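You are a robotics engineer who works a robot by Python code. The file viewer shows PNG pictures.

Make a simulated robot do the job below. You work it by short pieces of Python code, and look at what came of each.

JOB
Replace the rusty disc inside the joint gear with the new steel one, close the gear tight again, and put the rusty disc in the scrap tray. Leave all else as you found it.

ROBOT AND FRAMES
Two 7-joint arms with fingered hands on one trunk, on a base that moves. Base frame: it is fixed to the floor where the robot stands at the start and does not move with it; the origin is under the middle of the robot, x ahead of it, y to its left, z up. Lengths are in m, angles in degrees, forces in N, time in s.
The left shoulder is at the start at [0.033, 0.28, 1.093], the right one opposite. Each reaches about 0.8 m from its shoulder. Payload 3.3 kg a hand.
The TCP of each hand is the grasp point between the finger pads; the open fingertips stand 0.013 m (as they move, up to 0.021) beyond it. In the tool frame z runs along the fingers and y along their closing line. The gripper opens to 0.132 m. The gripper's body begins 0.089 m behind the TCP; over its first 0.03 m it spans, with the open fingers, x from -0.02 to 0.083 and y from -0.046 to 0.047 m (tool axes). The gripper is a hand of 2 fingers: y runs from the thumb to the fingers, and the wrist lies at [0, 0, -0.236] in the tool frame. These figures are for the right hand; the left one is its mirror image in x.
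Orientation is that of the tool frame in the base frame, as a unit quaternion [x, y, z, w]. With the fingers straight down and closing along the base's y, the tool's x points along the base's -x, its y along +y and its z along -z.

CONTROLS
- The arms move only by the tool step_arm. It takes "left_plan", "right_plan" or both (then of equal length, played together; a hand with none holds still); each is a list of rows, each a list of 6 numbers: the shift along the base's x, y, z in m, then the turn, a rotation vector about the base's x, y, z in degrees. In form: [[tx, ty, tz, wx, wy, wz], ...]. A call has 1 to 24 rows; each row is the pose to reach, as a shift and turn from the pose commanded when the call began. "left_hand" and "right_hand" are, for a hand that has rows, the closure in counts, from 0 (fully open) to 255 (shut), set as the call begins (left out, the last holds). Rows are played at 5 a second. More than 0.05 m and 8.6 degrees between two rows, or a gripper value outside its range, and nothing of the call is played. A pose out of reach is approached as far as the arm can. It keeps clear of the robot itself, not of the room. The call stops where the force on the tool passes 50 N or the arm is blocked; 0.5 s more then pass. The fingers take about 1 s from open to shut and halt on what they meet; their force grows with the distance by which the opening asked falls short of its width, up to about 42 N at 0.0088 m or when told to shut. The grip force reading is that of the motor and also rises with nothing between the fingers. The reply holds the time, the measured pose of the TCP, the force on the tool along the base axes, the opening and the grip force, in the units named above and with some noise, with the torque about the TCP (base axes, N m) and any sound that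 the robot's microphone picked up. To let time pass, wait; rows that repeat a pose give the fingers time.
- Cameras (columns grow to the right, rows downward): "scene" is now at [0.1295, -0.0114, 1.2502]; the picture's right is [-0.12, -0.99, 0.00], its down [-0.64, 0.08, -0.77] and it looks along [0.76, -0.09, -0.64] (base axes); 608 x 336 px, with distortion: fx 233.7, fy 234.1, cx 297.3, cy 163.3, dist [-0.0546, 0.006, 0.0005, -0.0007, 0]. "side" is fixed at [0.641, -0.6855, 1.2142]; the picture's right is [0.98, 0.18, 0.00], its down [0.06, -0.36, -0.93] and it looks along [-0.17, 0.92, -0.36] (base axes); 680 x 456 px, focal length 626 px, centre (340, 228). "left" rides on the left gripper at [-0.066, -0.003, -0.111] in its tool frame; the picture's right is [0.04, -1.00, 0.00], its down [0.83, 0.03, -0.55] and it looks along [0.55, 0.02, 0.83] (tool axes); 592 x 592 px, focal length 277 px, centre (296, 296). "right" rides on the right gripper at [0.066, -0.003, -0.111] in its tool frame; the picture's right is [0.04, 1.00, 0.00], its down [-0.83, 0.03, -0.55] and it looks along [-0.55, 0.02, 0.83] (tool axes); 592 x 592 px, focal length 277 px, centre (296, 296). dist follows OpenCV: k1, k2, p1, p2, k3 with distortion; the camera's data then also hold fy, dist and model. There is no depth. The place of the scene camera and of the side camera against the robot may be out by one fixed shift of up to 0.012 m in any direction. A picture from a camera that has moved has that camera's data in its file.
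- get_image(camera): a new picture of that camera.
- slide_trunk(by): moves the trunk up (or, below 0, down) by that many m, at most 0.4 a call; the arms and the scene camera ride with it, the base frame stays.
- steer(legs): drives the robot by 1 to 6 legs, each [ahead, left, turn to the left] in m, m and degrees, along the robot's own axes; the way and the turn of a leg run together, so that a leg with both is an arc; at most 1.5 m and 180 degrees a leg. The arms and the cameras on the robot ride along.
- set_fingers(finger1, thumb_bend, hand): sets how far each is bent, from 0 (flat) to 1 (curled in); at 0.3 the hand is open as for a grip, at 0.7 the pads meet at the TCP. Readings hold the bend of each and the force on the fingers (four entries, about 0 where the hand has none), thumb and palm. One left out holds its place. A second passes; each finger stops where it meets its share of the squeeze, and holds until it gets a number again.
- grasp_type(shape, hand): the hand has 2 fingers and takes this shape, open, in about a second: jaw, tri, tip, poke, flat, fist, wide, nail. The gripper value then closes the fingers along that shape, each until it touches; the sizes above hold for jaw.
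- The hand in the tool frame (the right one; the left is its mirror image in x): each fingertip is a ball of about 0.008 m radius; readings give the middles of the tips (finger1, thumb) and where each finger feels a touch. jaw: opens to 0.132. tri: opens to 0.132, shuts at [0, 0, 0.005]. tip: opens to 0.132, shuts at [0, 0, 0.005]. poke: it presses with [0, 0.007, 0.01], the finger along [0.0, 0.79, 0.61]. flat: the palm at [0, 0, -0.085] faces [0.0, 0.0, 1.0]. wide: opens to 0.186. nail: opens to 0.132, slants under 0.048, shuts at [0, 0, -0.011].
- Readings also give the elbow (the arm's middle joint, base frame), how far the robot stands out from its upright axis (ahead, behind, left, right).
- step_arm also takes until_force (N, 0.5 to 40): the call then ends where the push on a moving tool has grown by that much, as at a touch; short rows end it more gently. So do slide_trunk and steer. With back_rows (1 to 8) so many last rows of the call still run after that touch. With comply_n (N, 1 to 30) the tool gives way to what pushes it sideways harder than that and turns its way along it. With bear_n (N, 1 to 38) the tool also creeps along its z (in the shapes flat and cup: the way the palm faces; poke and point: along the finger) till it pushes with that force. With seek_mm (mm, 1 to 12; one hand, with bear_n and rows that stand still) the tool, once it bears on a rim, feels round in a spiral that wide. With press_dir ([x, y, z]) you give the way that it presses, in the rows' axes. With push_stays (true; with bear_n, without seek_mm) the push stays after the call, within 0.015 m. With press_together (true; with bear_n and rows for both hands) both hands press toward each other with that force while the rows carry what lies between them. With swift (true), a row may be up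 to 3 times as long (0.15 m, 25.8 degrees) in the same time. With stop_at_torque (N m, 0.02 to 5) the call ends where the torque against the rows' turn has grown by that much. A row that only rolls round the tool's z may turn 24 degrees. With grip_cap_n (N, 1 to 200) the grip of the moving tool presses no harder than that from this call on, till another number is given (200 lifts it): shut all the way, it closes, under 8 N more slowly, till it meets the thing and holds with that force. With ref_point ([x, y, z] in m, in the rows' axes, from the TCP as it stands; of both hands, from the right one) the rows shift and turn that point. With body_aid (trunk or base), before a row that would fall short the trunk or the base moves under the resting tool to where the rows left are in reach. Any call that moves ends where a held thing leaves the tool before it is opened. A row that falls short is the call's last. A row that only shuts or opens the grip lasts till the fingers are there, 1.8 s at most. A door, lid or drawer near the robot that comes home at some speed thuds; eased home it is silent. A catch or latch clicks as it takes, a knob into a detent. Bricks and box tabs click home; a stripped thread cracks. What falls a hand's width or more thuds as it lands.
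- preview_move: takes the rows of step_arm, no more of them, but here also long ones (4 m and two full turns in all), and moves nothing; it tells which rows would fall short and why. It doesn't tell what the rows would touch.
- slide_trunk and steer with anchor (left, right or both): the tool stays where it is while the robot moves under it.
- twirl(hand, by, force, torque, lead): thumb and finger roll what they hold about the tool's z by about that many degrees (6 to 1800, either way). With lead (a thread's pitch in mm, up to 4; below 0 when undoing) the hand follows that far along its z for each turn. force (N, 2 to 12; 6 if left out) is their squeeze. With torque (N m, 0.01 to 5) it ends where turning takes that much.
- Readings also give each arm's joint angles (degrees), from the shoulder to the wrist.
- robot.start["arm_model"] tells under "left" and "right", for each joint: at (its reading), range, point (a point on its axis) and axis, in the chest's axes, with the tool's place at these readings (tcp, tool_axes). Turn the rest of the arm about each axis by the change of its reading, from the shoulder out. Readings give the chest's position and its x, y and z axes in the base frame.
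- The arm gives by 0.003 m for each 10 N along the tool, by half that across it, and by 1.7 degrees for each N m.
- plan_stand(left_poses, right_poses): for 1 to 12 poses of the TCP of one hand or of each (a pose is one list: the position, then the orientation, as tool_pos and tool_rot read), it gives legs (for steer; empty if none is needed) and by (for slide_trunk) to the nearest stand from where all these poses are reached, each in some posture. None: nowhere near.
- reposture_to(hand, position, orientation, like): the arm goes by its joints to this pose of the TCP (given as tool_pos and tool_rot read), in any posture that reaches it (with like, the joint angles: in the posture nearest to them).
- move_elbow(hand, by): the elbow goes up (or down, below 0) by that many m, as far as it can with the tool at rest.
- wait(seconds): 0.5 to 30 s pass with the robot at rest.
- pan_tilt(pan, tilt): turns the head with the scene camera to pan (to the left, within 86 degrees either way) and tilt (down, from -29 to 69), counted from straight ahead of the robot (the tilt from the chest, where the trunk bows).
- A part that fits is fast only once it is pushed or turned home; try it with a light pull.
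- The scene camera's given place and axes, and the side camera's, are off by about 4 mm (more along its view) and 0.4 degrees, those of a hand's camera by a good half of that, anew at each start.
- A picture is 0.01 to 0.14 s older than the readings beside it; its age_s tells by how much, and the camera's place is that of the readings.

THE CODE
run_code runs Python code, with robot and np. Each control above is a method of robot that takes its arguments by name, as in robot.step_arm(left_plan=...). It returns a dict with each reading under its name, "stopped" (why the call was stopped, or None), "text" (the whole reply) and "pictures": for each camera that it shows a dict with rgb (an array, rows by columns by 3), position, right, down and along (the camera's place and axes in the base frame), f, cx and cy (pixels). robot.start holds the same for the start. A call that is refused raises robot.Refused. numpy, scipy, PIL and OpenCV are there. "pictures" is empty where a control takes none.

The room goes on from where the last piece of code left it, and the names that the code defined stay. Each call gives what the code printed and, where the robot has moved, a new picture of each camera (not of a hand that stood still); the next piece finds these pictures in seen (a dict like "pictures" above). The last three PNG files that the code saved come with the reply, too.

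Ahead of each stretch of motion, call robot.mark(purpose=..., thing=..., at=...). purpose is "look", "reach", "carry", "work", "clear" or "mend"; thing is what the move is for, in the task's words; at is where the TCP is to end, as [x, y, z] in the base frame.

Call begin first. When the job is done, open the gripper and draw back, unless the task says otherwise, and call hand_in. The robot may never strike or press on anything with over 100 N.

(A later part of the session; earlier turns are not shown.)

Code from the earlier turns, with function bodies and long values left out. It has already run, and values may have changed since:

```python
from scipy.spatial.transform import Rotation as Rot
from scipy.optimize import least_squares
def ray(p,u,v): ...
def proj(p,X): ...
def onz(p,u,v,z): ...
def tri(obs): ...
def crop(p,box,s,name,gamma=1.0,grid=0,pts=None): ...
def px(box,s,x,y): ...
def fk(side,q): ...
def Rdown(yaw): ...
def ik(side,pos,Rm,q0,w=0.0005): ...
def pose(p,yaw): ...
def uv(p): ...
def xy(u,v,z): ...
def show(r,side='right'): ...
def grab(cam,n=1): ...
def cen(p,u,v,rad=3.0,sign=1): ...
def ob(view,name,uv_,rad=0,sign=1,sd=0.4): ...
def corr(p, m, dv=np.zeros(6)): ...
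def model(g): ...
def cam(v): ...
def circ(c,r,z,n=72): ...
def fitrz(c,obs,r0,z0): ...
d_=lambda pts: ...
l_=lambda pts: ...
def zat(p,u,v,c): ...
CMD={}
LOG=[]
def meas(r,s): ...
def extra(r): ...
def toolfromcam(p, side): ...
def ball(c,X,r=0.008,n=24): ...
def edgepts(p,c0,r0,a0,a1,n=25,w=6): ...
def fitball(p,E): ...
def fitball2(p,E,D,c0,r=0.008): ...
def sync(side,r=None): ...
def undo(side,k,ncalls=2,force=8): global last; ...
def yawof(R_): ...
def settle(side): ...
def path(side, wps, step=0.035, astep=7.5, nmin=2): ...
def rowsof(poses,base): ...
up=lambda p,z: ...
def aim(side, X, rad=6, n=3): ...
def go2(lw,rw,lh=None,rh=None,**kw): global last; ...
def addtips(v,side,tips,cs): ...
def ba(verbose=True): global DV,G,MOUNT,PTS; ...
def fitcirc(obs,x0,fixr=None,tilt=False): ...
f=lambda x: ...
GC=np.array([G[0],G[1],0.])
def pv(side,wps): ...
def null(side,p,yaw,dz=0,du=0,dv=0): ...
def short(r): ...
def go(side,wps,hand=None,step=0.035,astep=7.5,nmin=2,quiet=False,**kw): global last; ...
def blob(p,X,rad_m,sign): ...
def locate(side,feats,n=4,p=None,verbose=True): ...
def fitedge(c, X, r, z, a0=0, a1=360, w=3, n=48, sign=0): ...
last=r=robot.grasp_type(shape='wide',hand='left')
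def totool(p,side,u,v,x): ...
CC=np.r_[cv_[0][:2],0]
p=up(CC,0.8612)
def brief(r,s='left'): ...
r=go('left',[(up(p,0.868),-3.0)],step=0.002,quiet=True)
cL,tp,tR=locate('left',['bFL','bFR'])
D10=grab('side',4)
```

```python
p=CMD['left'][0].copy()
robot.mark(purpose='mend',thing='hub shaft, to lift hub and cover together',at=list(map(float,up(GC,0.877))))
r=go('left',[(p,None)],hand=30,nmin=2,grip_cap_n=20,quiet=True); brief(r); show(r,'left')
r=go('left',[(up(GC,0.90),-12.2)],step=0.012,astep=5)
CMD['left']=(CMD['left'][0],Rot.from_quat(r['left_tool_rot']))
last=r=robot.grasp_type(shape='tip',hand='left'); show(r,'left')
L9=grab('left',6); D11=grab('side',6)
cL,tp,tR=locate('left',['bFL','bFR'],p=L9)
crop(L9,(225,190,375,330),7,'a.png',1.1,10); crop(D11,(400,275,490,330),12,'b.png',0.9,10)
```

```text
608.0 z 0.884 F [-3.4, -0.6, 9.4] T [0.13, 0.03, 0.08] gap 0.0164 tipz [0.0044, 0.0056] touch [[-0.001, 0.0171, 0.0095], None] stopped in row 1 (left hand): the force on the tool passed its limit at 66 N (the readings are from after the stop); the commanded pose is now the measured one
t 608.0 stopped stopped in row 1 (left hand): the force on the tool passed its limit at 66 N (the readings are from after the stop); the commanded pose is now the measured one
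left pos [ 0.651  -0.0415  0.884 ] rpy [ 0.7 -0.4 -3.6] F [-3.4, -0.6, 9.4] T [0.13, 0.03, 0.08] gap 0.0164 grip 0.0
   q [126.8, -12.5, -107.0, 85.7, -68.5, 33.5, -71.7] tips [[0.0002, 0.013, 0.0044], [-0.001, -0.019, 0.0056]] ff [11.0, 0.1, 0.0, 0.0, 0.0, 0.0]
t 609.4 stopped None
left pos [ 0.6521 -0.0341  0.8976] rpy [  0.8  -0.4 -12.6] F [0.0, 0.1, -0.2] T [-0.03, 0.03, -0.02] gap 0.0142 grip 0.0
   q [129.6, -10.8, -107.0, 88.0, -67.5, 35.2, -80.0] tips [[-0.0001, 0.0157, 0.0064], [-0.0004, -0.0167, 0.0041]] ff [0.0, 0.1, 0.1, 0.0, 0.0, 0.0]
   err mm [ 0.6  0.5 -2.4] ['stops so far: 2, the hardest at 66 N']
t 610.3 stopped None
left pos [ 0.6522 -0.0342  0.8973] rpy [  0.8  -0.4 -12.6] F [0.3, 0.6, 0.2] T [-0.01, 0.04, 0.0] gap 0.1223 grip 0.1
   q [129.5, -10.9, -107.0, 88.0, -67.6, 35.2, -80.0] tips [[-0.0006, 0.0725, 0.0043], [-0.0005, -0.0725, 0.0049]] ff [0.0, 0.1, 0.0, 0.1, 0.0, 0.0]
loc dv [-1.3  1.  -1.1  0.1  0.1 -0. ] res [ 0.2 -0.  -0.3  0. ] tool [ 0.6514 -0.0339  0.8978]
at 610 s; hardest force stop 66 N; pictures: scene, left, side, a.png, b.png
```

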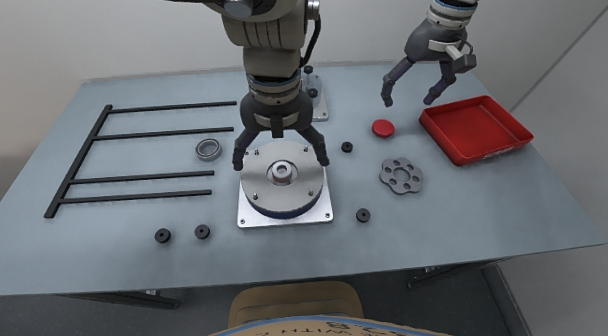

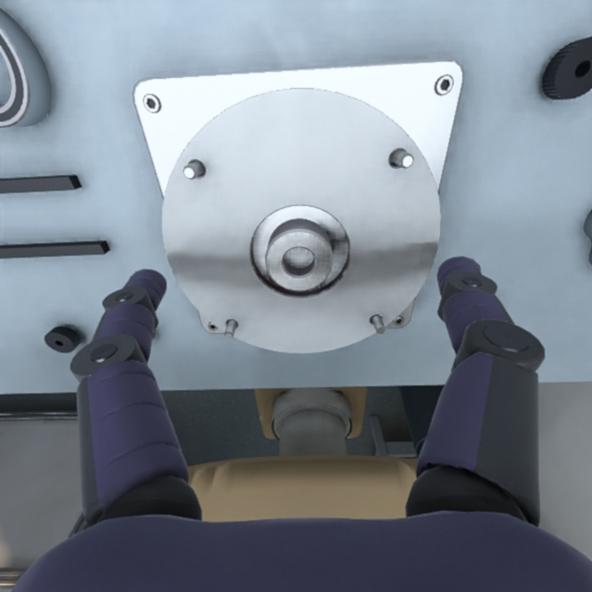

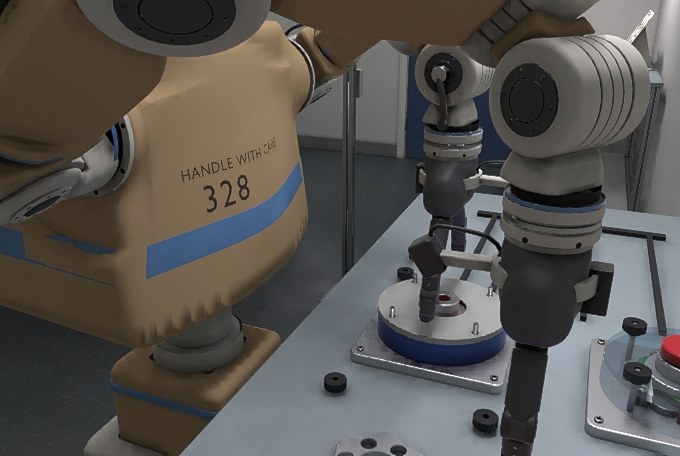

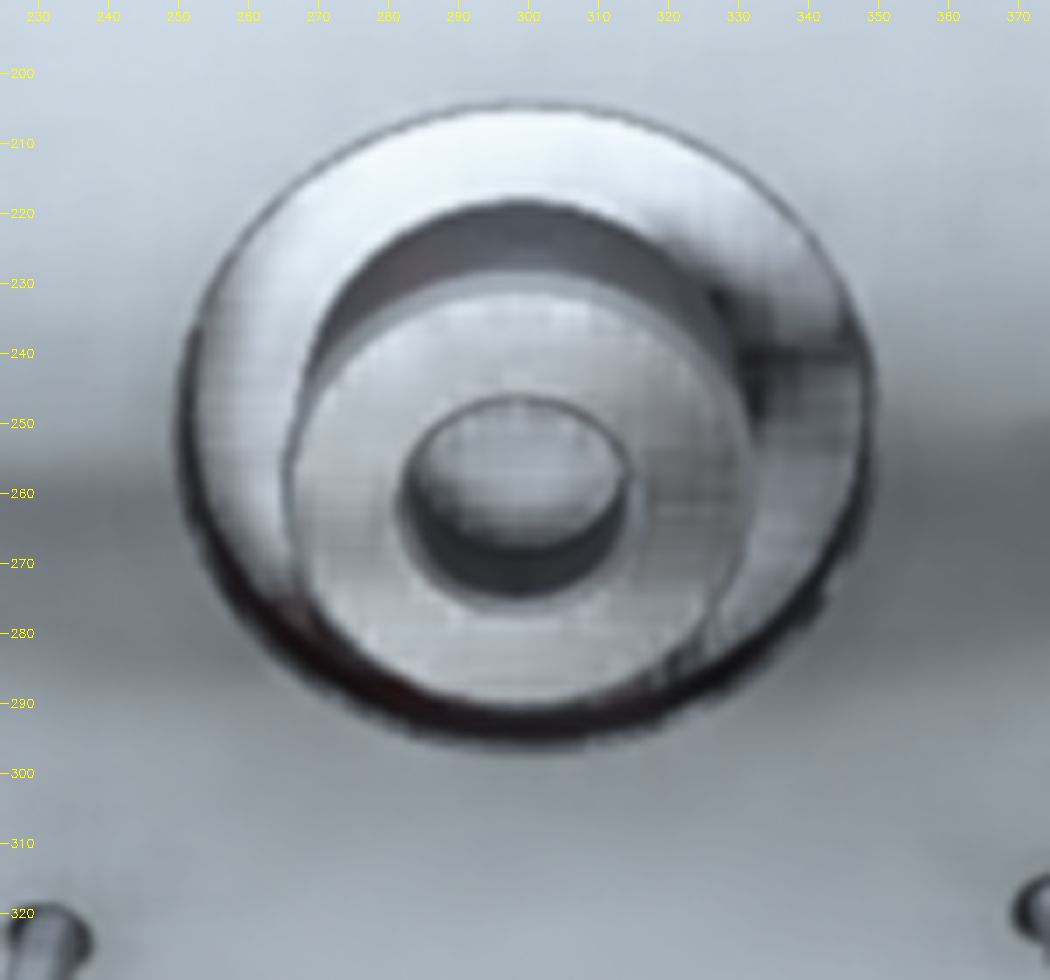

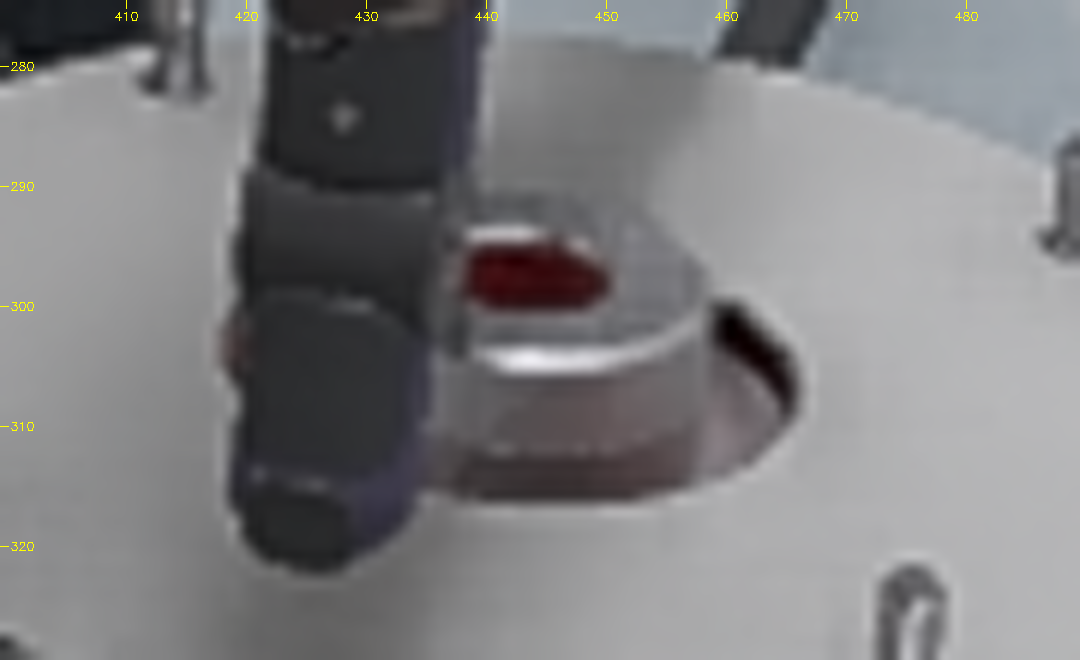

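```python
cD=corr(D11,MOUNT['side'],DV['D0'])
l_=lambda pts:[(cL,*px((225,190),7,x,y)) for x,y in pts]
d_=lambda pts:[(cD,*px((400,275),12,x,y)) for x,y in pts]
print('hub top edge',fitcirc(l_([(520,272),(285,470),(520,706),(760,480),(350,640),(690,630),(370,320),(680,325)])+d_([(550,370),(705,295),(660,345)]),(0.6515,-0.035,0.875,0.018)))
x,_=fitcirc(l_([(515,395),(400,500),(515,612),(636,490)])+d_([(540,310),(611,282),(520,240)]),(0.6515,-0.035,0.876,0.008)); print('bore',x,_)
HC=np.r_[x[:2],0]
f=lambda z:[np.hypot(*(onz(p,u,v,z[0])[:2]-HC[:2]))-0.018 for p,u,v in l_([(525,199),(400,243),(650,245)])]
print('hub base z',least_squares(f,[0.862],x_scale=1e-3).x)
f=lambda z:[np.hypot(*(onz(p,u,v,z[0])[:2]-HC[:2]))-0.008 for p,u,v in l_([(520,547)])]
print('bore floor z',least_squares(f,[0.868],x_scale=1e-3).x)
cv_=fitedge(cL,GC,0.075,0.866,w=2.5); print('cover',cv_, 'hole',fitedge(cL,GC,0.028,0.866,w=2))
print('hole bottom', fitrz(np.r_[cv_[0][:2],0],l_([(530,712),(300,620),(770,610)])+d_([(712,322),(760,365)]),0.0275,0.861))
```

```text
hub top edge (array([ 0.6523, -0.0339,  0.8756,  0.0176]), array([ 0.4,  0. ,  0.1,  0.4,  0.1, -0.6,  0.4,  0.6,  0.3, -0.7, -0.9]))
bore [ 0.6524 -0.0338  0.8763  0.0083] [ 0.8  0.6  0.5  0.6 -1.1 -0.4 -1. ]
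hub base z [0.8606]
bore floor z [0.867]
cover (array([ 0.6513, -0.0342,  0.0746]), np.float64(0.061353807654013215)) hole (array([ 0.6511, -0.034 ,  0.0277]), np.float64(0.1983533919051369))
hole bottom (array([0.0243, 0.8653]), array([-0.4, -0.2,  0.2,  0. ,  0.5]))
at 610 s; pictures: none, as the robot has not moved
```

```python
HC=np.array([0.6523,-0.0339,0])
CMD['left']=(tp,Rot.from_quat(last['left_tool_rot']))
r=go('left',[(up(HC,0.899),-12.2)],hand=182,nmin=3,quiet=True)
r=go('left',[(up(HC,0.892),-12.2)],step=0.004)
cL,tp,tR=locate('left',['bFL','bFR'])
CMD['left']=(tp,Rot.from_quat(last['left_tool_rot']))
r=go('left',[(up(HC,0.888),-12.2),(up(HC,0.875),-12.2)],step=0.002,until_force=3); brief(r)
cL,tp,tR=locate('left',['bFL','bFR'])
```

```text
t 612.6 stopped None
left pos [ 0.6526 -0.0348  0.8916] rpy [ -0.2  -0.4 -12.7] F [-0.5, 0.2, 0.3] T [0.0, -0.01, -0.01] gap 0.0367 grip 0.1
   q [128.4, -10.0, -107.1, 88.8, -66.7, 33.9, -79.7] tips [[0.0001, 0.0237, 0.0049], [-0.0002, -0.0265, 0.0043]] ff [0.0, 0.0, 0.1, 0.1, 0.0, 0.0]
   err mm [ 0.3 -0.9 -0.4] ['stops so far: 2, the hardest at 66 N']
loc dv [-0.9  0.4 -1.2  0.1  0.1  0.2] res [ 0.2  0.1 -0.2 -0.2] tool [ 0.6525 -0.0343  0.8917]
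t 615.0 stopped stopped in row 9 (left hand): the force on the tool changed by as much as was asked; the commanded pose now lies on the row's line, as far along as the tool got
left pos [ 0.652  -0.0354  0.8806] rpy [ -0.    0.5 -12.2] F [0.5, 0.0, 1.9] T [-0.02, 0.0, -0.03] gap 0.0382 grip 0.1
   q [126.7, -10.4, -107.9, 88.5, -66.3, 33.0, -79.2] tips [[0.0004, 0.0268, 0.0054], [-0.0002, -0.0273, 0.0056]] ff [0.0, 0.0, 0.1, 0.0, 1.3, 0.1]
   err mm [-0.3 -1.5  5.6] ['stops so far: 2, the hardest at 66 N', "stopped in row 9 (left hand): the force on the tool changed by as much as was asked; the commanded pose now lies on the row's line, as far along as the tool got"]
   615.0 z 0.8806 F [0.5, 0.0, 1.9] T [-0.02, 0.0, -0.03] gap 0.0382 tipz [0.0054, 0.0056] touch [None, [-0.0035, -0.0309, 0.0141]] stopped in row 9 (left hand): the force on the tool changed by as much as was asked; the commanded pose now lies on the row's line, as far along as the tool got
loc dv [-1.3 -0.1 -1.  -0.   0.1  0.5] res [ 0.2  0.3 -0.2 -0.3] tool [ 0.6522 -0.0345  0.88  ]
at 615 s; pictures: scene, left, side
```

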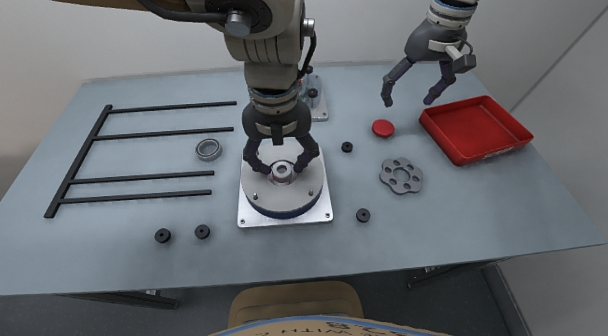

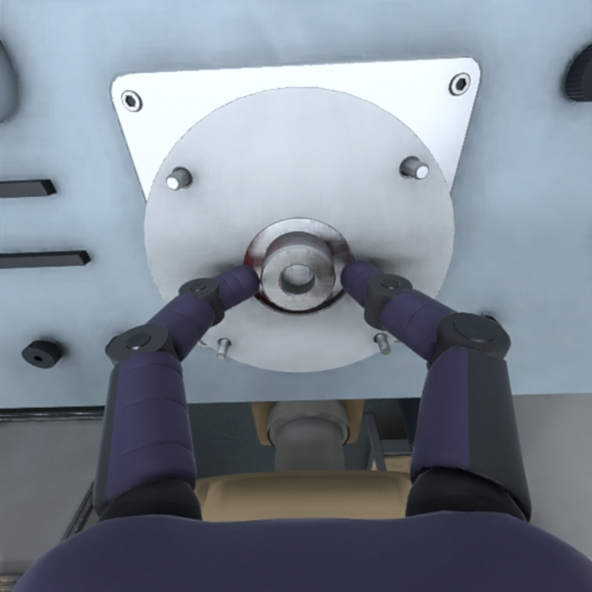

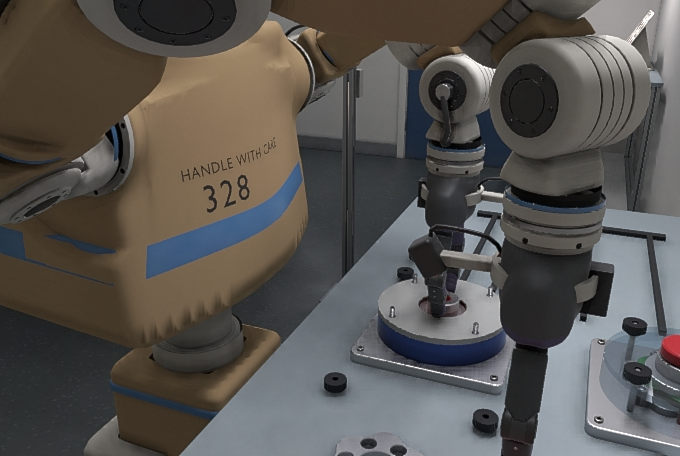

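```python
CMD['left']=(tp,CMD['left'][1]); p=up(HC,0.8802)
r=go('left',[(p,None)],hand=255,nmin=2,grip_cap_n=5,quiet=True); brief(r)
r=go('left',[(up(p,0.8745),None)],step=0.001,until_force=9,quiet=True); brief(r)
cL,tp,tR=locate('left',['bFL','bFR'])
```

```text
616.0 z 0.8803 F [-0.7, -0.1, 0.9] T [0.02, 0.0, 0.0] gap 0.0321 tipz [0.0045, 0.0043] touch [[-0.0011, 0.0187, 0.0044], [0.002, -0.0186, 0.0053]] None
   617.8 z 0.8783 F [0.3, -0.7, 3.2] T [0.01, -0.02, 0.03] gap 0.0311 tipz [0.0043, 0.0043] touch [[0.0, 0.0182, 0.0039], [0.0014, -0.0176, 0.0047]] None
loc dv [-0.3  0.9 -0.9  0.1  0.1  0.2] res [ 0.1  0.1 -0.2 -0.2] tool [ 0.653  -0.0345  0.8764]
at 618 s; pictures: scene, left, side
```

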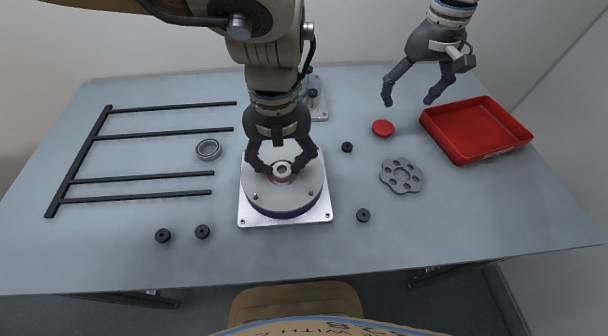

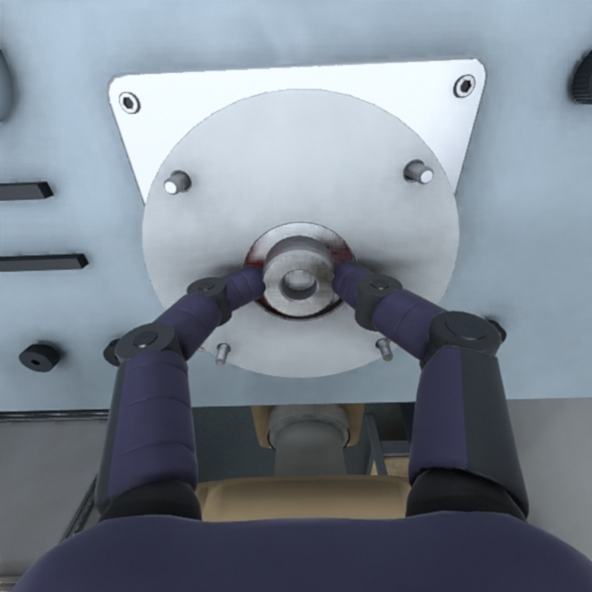

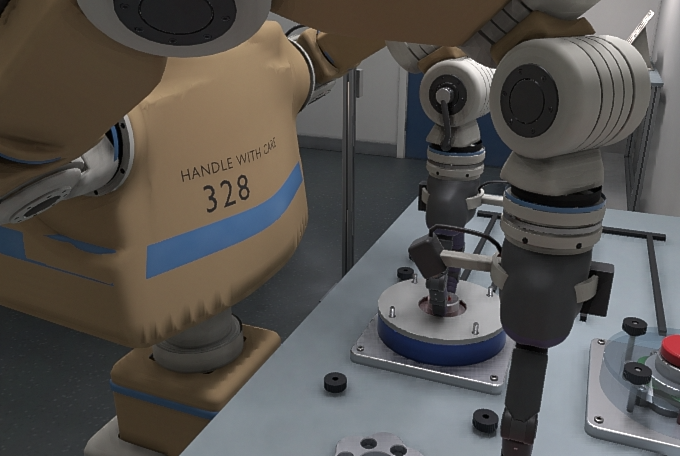

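```python
p=CMD['left'][0].copy()
r=go('left',[(up(p,0.8753),None)],nmin=2,grip_cap_n=20,quiet=True); brief(r)
if r['left_wrist_force'][2]<8 and r['left_finger_gap']>0.028:
    robot.mark(purpose='carry',thing='hub with the cover on its flange',at=list(map(float,xy(0.74,0.42,0.858))))
    r=go('left',[(up(p,0.8835),None)],step=0.0015,until_force=14,quiet=True); brief(r)
cL,tp,tR=locate('left',['bFL','bFR'])
D10=grab('side',4); crop(D10,(370,255,520,375),6,'a.png',0.8,10)
```

```text
618.5 z 0.878 F [0.7, -1.2, 2.1] T [0.0, -0.01, 0.08] gap 0.0303 tipz [0.0039, 0.0035] touch [[0.0009, 0.0175, 0.0039], [0.0005, -0.0172, 0.004]] None
   620.6 z 0.8858 F [3.0, 0.5, 5.9] T [-0.09, -0.02, -0.06] gap 0.023 tipz [0.0051, 0.0033] touch [[0.004, 0.0172, 0.0124], [0.0031, -0.0177, 0.0121]] None
loc dv [ 0.1  0.5 -1.4  0.1 -0.   0.3] res [ 0.2  0.1 -0.2 -0.2] tool [ 0.6535 -0.0343  0.8864]
at 621 s; pictures: scene, left, side, a.png
```

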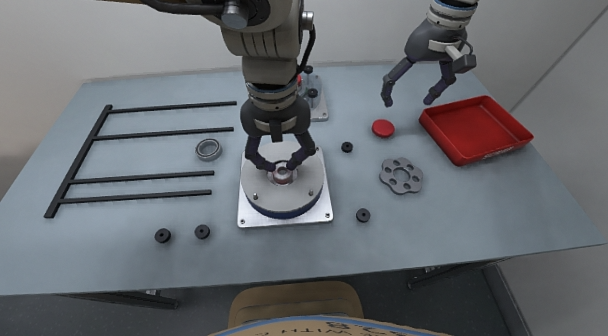

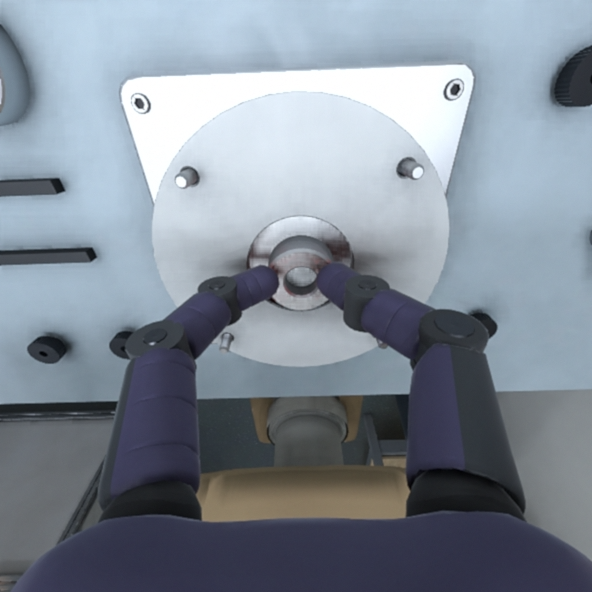

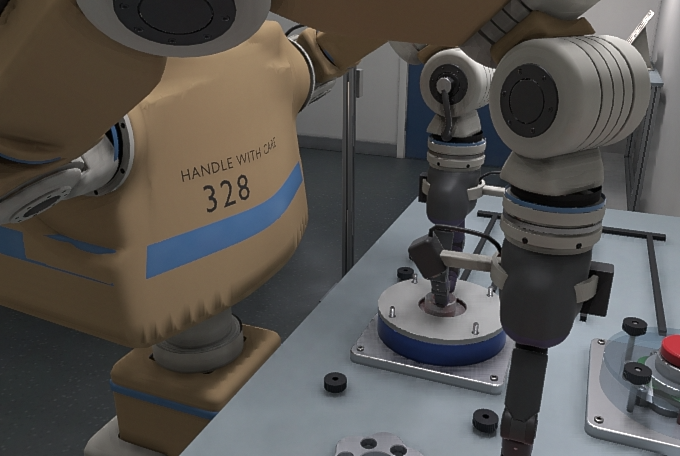

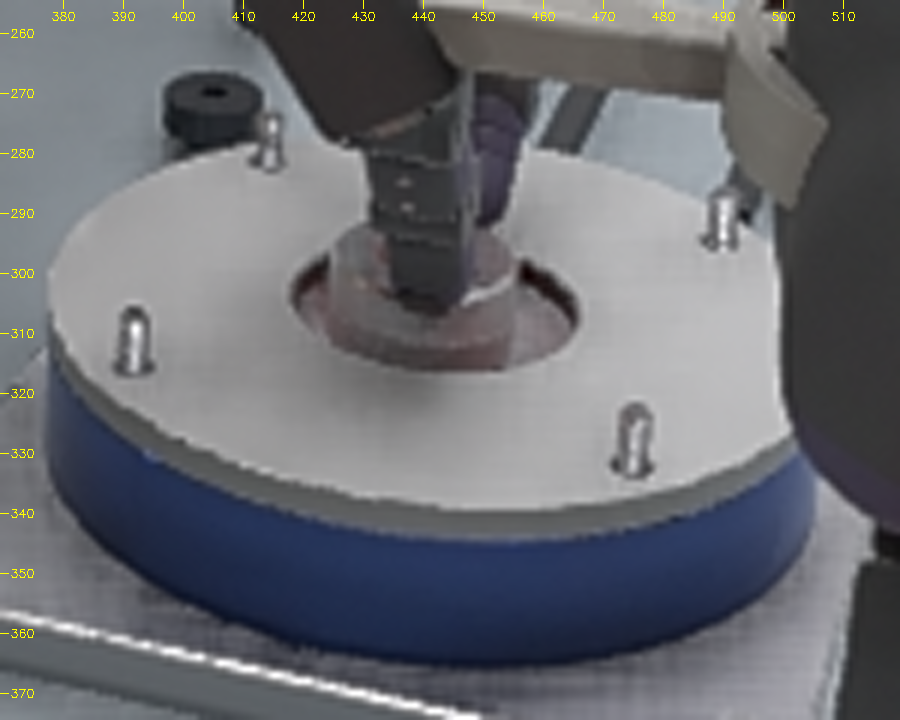

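```python
robot.mark(purpose='mend',thing='hub shaft: grip anew',at=list(map(float,up(HC,0.876))))
p=CMD['left'][0].copy()
r=go('left',[(up(p,0.885),None)],hand=181,nmin=2,quiet=True); brief(r); show(r,'left')
L9=grab('left',6); cL,tp,tR=locate('left',['bFL','bFR'],p=L9)
hb=fitedge(cL,np.array([0.651,-0.034,0]),0.008,0.8763,w=2.5); print('bore',hb)
print('hub',fitedge(cL,np.r_[hb[0][:2],0],0.0176,0.8756,w=1.5))
cv_=fitedge(cL,GC,0.075,0.866,w=2.5); print('cover',cv_)
crop(L9,(225,195,375,335),7,'a.png',1.1,10,pts=list(proj(cL,circ(hb[0],0.0176,0.8756,24)))+list(proj(cL,circ(hb[0],0.008,0.8763,16))))
```

```text
622.7 z 0.8843 F [0.3, 0.9, 0.7] T [0.0, 0.01, 0.0] gap 0.0388 tipz [0.005, 0.0046] touch None None
t 622.7 stopped None
left pos [ 0.6523 -0.0345  0.8843] rpy [ -0.1   0.3 -11.8] F [0.3, 0.9, 0.7] T [0.0, 0.01, 0.0] gap 0.0388 grip 0.0
   q [127.3, -9.9, -107.4, 88.9, -66.6, 33.2, -79.0] tips [[0.0, 0.0283, 0.005], [-0.0001, -0.0283, 0.0046]] ff [0.1, 0.1, 0.0, 0.1, 0.0, 0.0]
loc dv [-1.  -0.4 -0.8 -0.1  0.1  0.1] res [ 0.2  0.  -0.1 -0.1] tool [ 0.6524 -0.0336  0.8852]
bore (array([ 0.6496, -0.0338,  0.0083]), np.float64(0.2886908214895971))
hub (array([ 0.6492, -0.0343,  0.0178]), np.float64(0.07091373535151983))
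cover (array([ 0.6515, -0.0344,  0.0744]), np.float64(0.09590854726018727))
at 623 s; pictures: scene, left, side, a.png
```

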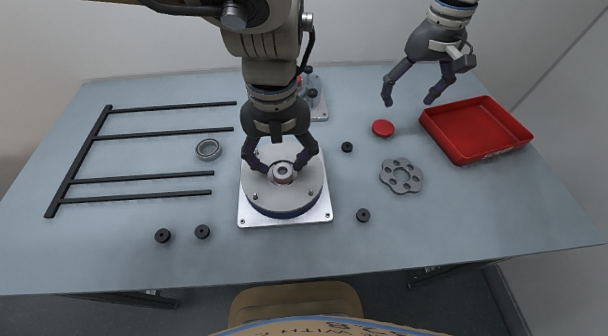

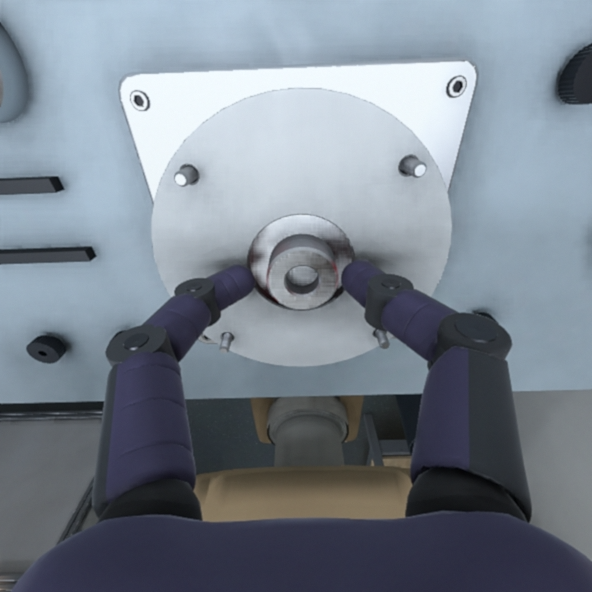

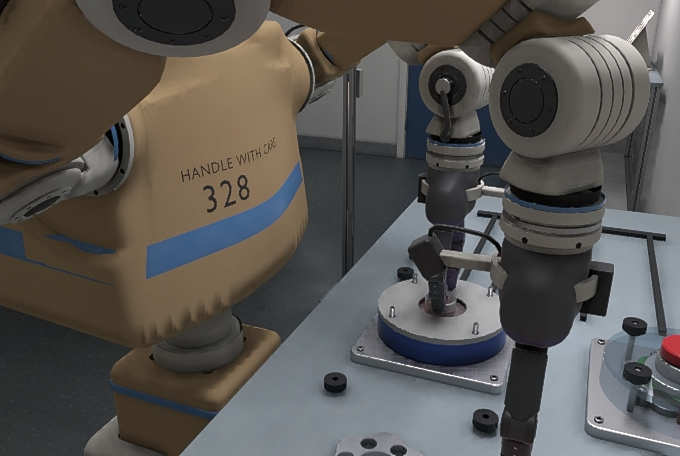

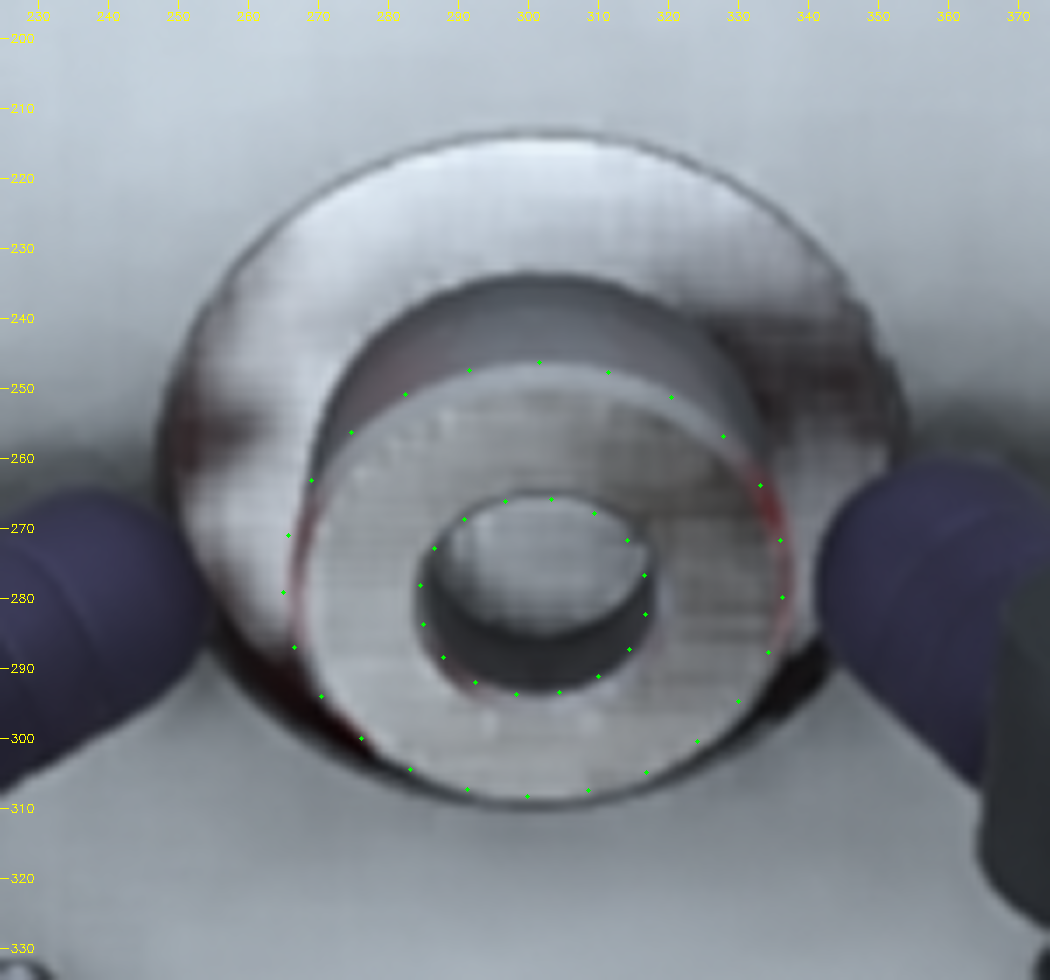

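```python
HC=np.array([0.6493,-0.0342,0]); CMD['left']=(tp,CMD['left'][1])
r=go('left',[(up(HC,0.883),None),(up(HC,0.8805),None)],step=0.003,quiet=True); brief(r)
r=go('left',[(up(HC,0.8803),None)],hand=255,nmin=2,grip_cap_n=4,quiet=True); brief(r)
r=go('left',[(up(HC,0.872),None)],step=0.0015,until_force=8,quiet=True); brief(r)
cL,tp,tR=locate('left',['bFL','bFR'])
z=CMD['left'][0][2]
```

```text
623.9 z 0.8814 F [-0.4, 0.1, 0.7] T [0.0, 0.01, -0.03] gap 0.0389 tipz [0.005, 0.0046] touch None None
   624.8 z 0.88 F [-0.2, -0.6, -0.1] T [-0.01, 0.01, -0.02] gap 0.0327 tipz [0.0053, 0.0041] touch [[0.001, 0.0184, 0.0052], [0.0003, -0.0176, 0.005]] None
   626.3 z 0.8798 F [0.6, -0.1, 2.3] T [-0.04, 0.02, -0.02] gap 0.0318 tipz [0.0053, 0.0046] touch [[0.0013, 0.0185, 0.0045], [0.0004, -0.0179, 0.007]] stopped in row 5 (left hand): the force on the tool changed by as much as was asked; the commanded pose now lies on the row's line, as far along as the tool got
loc dv [-0.5  0.5 -1.6  0.1  0.1  0. ] res [ 0.2 -0.  -0.2 -0. ] tool [ 0.6497 -0.0347  0.8798]
at 626 s; pictures: scene, left, side
```

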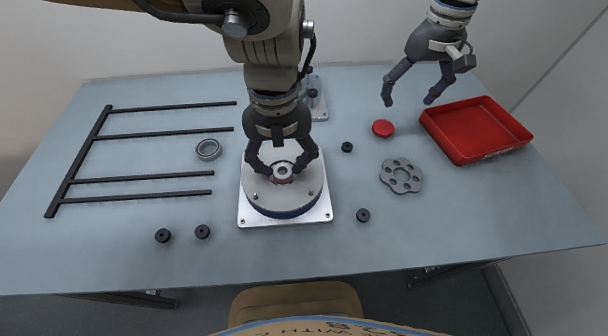

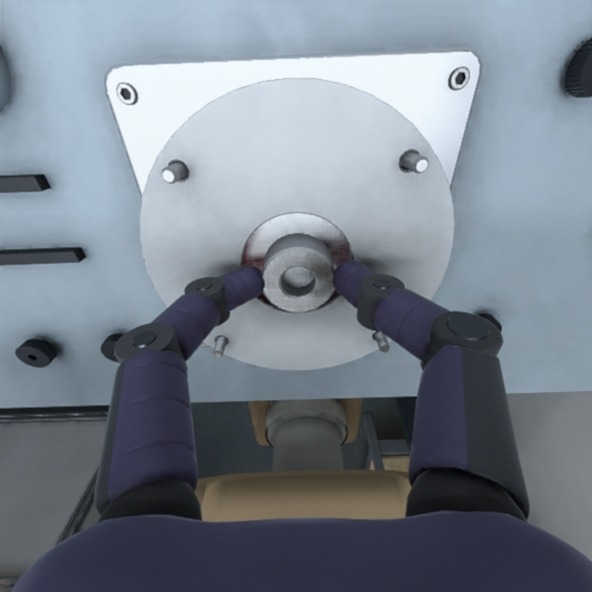

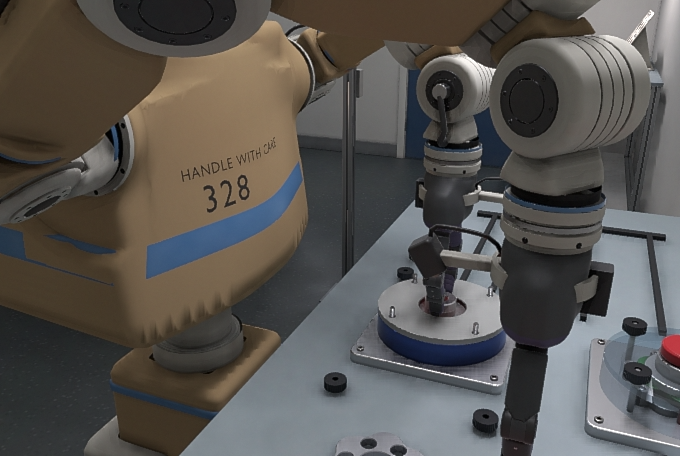

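```python
HC=np.array([0.6516,-0.0344,0]); CMD['left']=(up(tp,0.8792),CMD['left'][1])
r=go('left',[(up(HC,0.8805),None)],step=0.002,grip_cap_n=5,quiet=True); brief(r)
r=go('left',[(up(HC,0.873),None)],step=0.0012,until_force=12,quiet=True); brief(r)
cL,tp,tR=locate('left',['bFL','bFR'])
print('hub',fitedge(cL,HC,0.0176,0.8756,w=1.5))
```

```text
628.0 z 0.8812 F [-1.5, -0.5, 0.4] T [-0.01, 0.01, 0.01] gap 0.0301 tipz [0.0042, 0.0043] touch [[0.0009, 0.0172, 0.0063], [0.0005, -0.0185, 0.0078]] None
   630.5 z 0.8772 F [3.6, -1.5, 2.0] T [-0.02, -0.01, 0.04] gap 0.0275 tipz [0.0041, 0.0044] touch [[0.0007, 0.0158, 0.0032], [0.001, -0.0178, 0.0037]] stopped in row 8 (left hand): the force on the tool changed by as much as was asked; the commanded pose now lies on the row's line, as far along as the tool got
loc dv [-0.1 -1.  -0.8 -0.1  0.   0. ] res [ 0.2 -0.1 -0.1 -0. ] tool [ 0.6537 -0.0342  0.8772]
hub (array([ 0.6501, -0.0342,  0.0176]), np.float64(0.237131594658508))
at 631 s; pictures: scene, left, side
```

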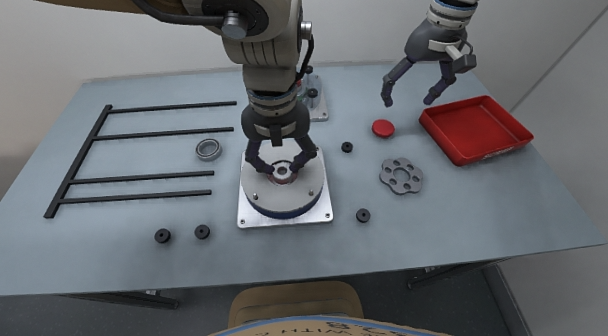

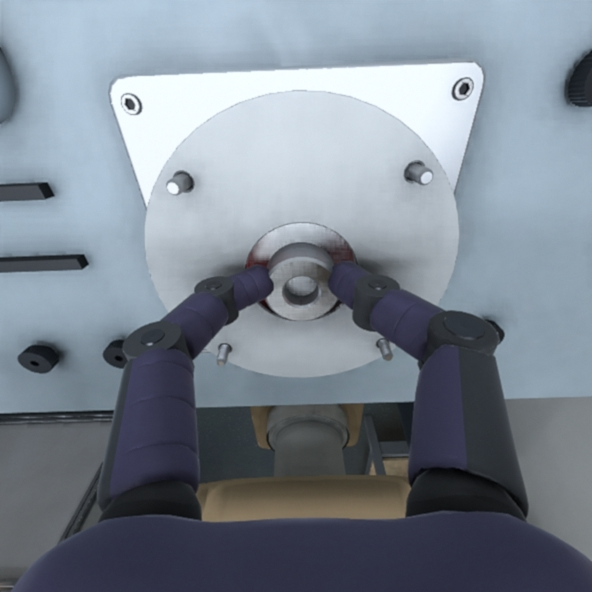

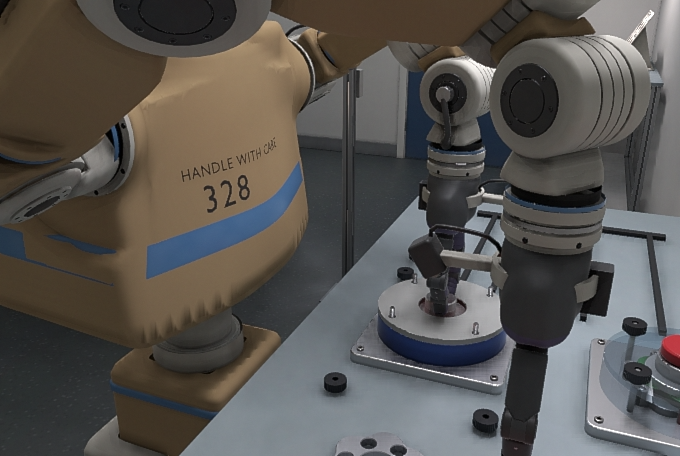

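```python
show(last,'left')
L9=cL
tips=[tp+tR.apply(t) for t in last['left_fingertips']]
crop(cL,(215,205,385,335),7,'a.png',0.8,10,pts=list(ball(cL,tips[0]))+list(ball(cL,tips[1]))+list(proj(cL,circ((0.6501,-0.0342),0.0176,0.8756,24)))+list(proj(cL,circ((0.6515,-0.0344),0.0276,0.866,36))))
D10=grab('side',6); crop(D10,(400,265,490,330),12,'b.png',0.7,10)
```

```text
t 630.5 stopped stopped in row 8 (left hand): the force on the tool changed by as much as was asked; the commanded pose now lies on the row's line, as far along as the tool got
left pos [ 0.6543 -0.0349  0.8772] rpy [ -0.5   0.2 -11.9] F [3.6, -1.5, 2.0] T [-0.02, -0.01, 0.04] gap 0.0275 grip 5.0
   q [126.2, -9.8, -107.7, 89.2, -66.1, 31.9, -78.8] tips [[-0.0001, 0.0192, 0.0041], [0.0003, -0.0211, 0.0044]] ff [3.7, 0.0, 0.0, 0.1, 5.1, 0.0]
at 631 s; pictures: a.png, b.png
```

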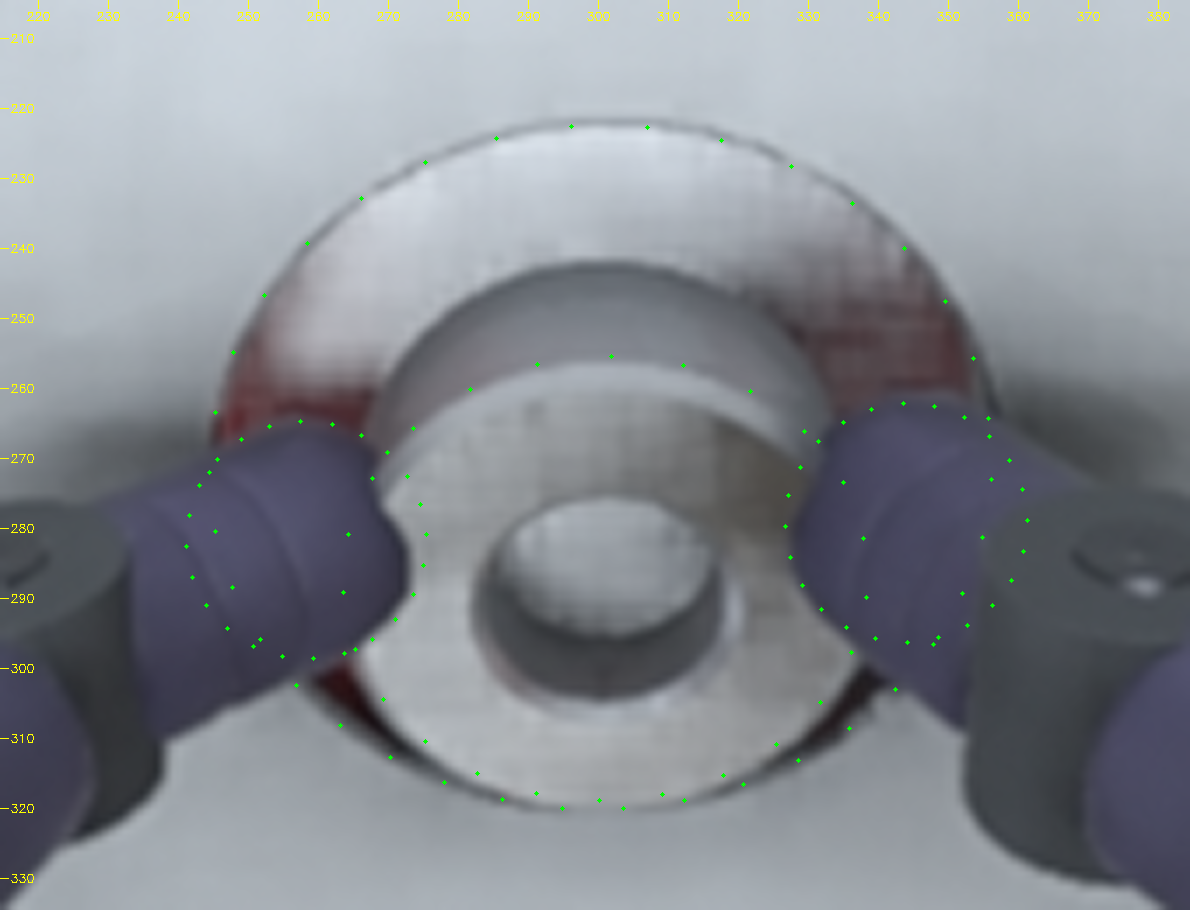

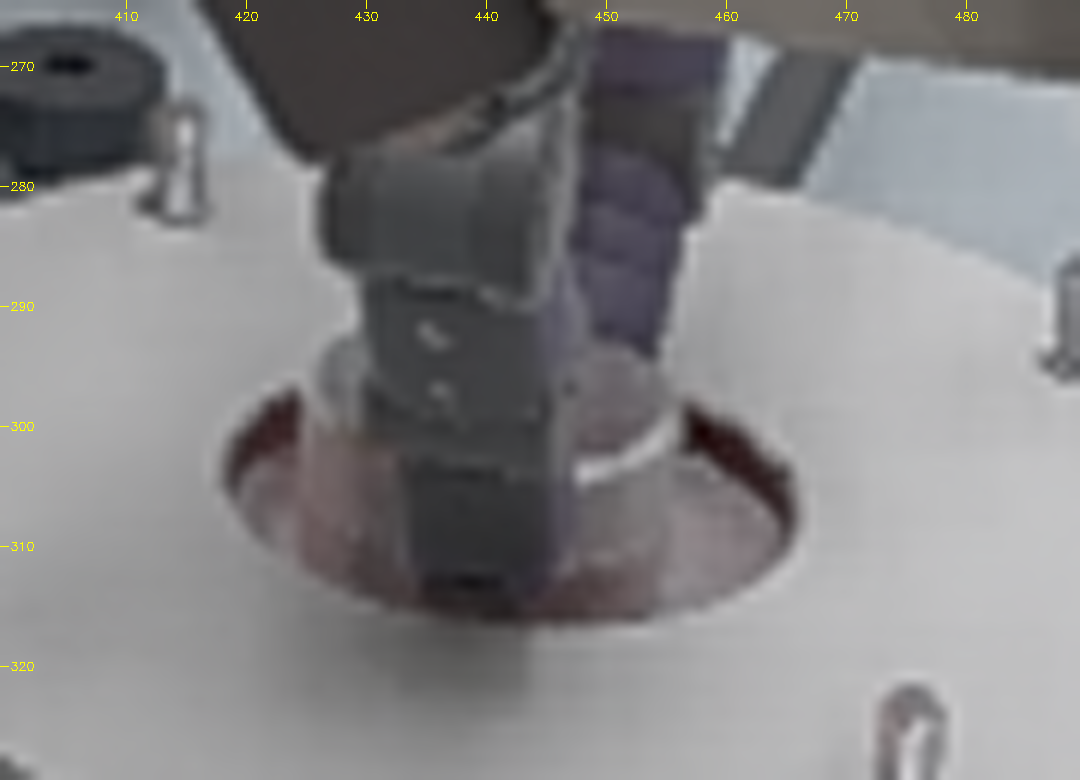

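```python
for i in range(2):
    last=r=robot.wait(seconds=0.8); brief(r); print(r['left_mean force'],r['left_fingertips'],r['left_finger forces'],r['left_tool_pos'])
```

```text
631.3 z 0.877 F [4.9, -2.1, 3.0] T [0.0, 0.01, -0.01] gap 0.0275 tipz [0.0041, 0.0044] touch [[0.001, 0.0163, 0.0044], [0.001, -0.0185, 0.004]] None
[4.05, -2.05, 2.81] [[-0.0001, 0.0192, 0.0041], [0.0003, -0.0211, 0.0044]] [4.0, 0.1, 0.0, 0.0, 5.5, 0.0] [0.654, -0.0348, 0.877]
   632.1 z 0.877 F [3.9, -2.2, 2.8] T [-0.02, -0.03, 0.02] gap 0.0275 tipz [0.0041, 0.0044] touch [[0.0008, 0.0156, 0.0041], [0.0008, -0.0184, 0.0041]] None
[4.38, -2.25, 3.0] [[-0.0001, 0.0192, 0.0041], [0.0003, -0.0211, 0.0044]] [4.0, 0.1, 0.0, 0.0, 5.4, 0.1] [0.654, -0.0348, 0.877]
at 632 s; pictures: scene, side
```

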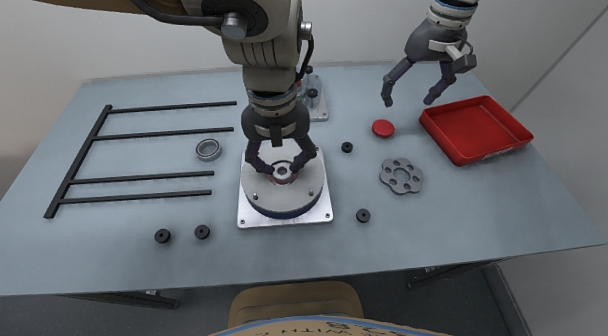

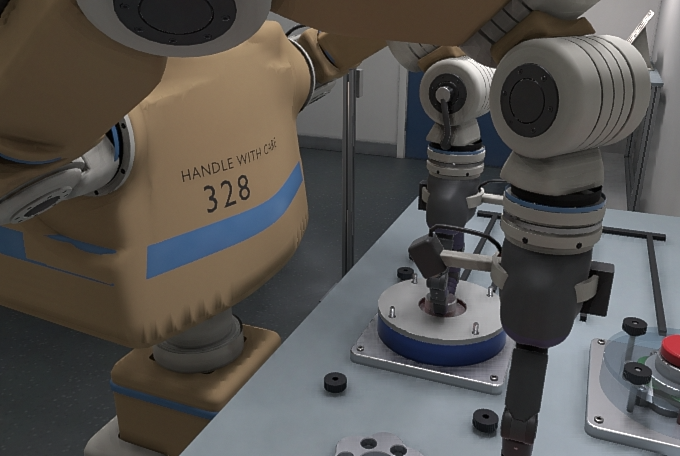

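```python
def hold(side,d,n=3,**kw):
    # shift the commanded pose by d and stand there n rows
    global last
    rows=[list(map(float,d))+[0,0,0]]*n
    last=robot.step_arm(**{side+'_plan':rows},**kw); LOG.append(last)
    CMD[side]=(CMD[side][0]+np.array(d),CMD[side][1]) if not last['stopped'] else (meas(last,side)[0],CMD[side][1])
    r=last;s=side
    print(r['t'],'pos',r[s+'_tool_pos'],'mF',r.get(s+'_mean force'),'T',r[s+'_torque'],'gap',r[s+'_finger_gap'],'ff',r[s+'_finger forces'][0],r[s+'_finger forces'][4],'touch',r.get(s+'_touch'),r['stopped'])
    return last
r=hold('left',[0.0025,-0.001,0.0005],grip_cap_n=12)
r=hold('left',[0,0,0.0012],grip_cap_n=20)
if r['left_finger_gap']>0.024: r=hold('left',[0,0,0.0012])
cL,tp,tR=locate('left',['bFL','bFR'])
```

```text
633.3 pos [0.6561, -0.0364, 0.886] mF [4.49, -2.06, 12.37] T [-0.11, 0.03, 0.04] gap 0.018 ff 0.0 9.6 touch [None, [-0.0012, -0.0068, 0.0072]] stopped in row 3 (left hand): the force on the tool passed its limit at 68 N (the readings are from after the stop); the commanded pose is now the measured one
634.5 pos [0.6568, -0.0367, 0.8893] mF [-0.83, -1.48, 12.41] T [-0.08, 0.0, 0.01] gap 0.0 ff 0.0 16.0 touch [None, [-0.0008, -0.0058, 0.0105]] None
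loc dv [-0.5  0.5 -1.4  0.1  0.1  0. ] res [ 0.2 -0.  -0.2 -0. ] tool [ 0.656  -0.0359  0.8893]
at 635 s; hardest force stop 68 N; pictures: scene, left, side
```

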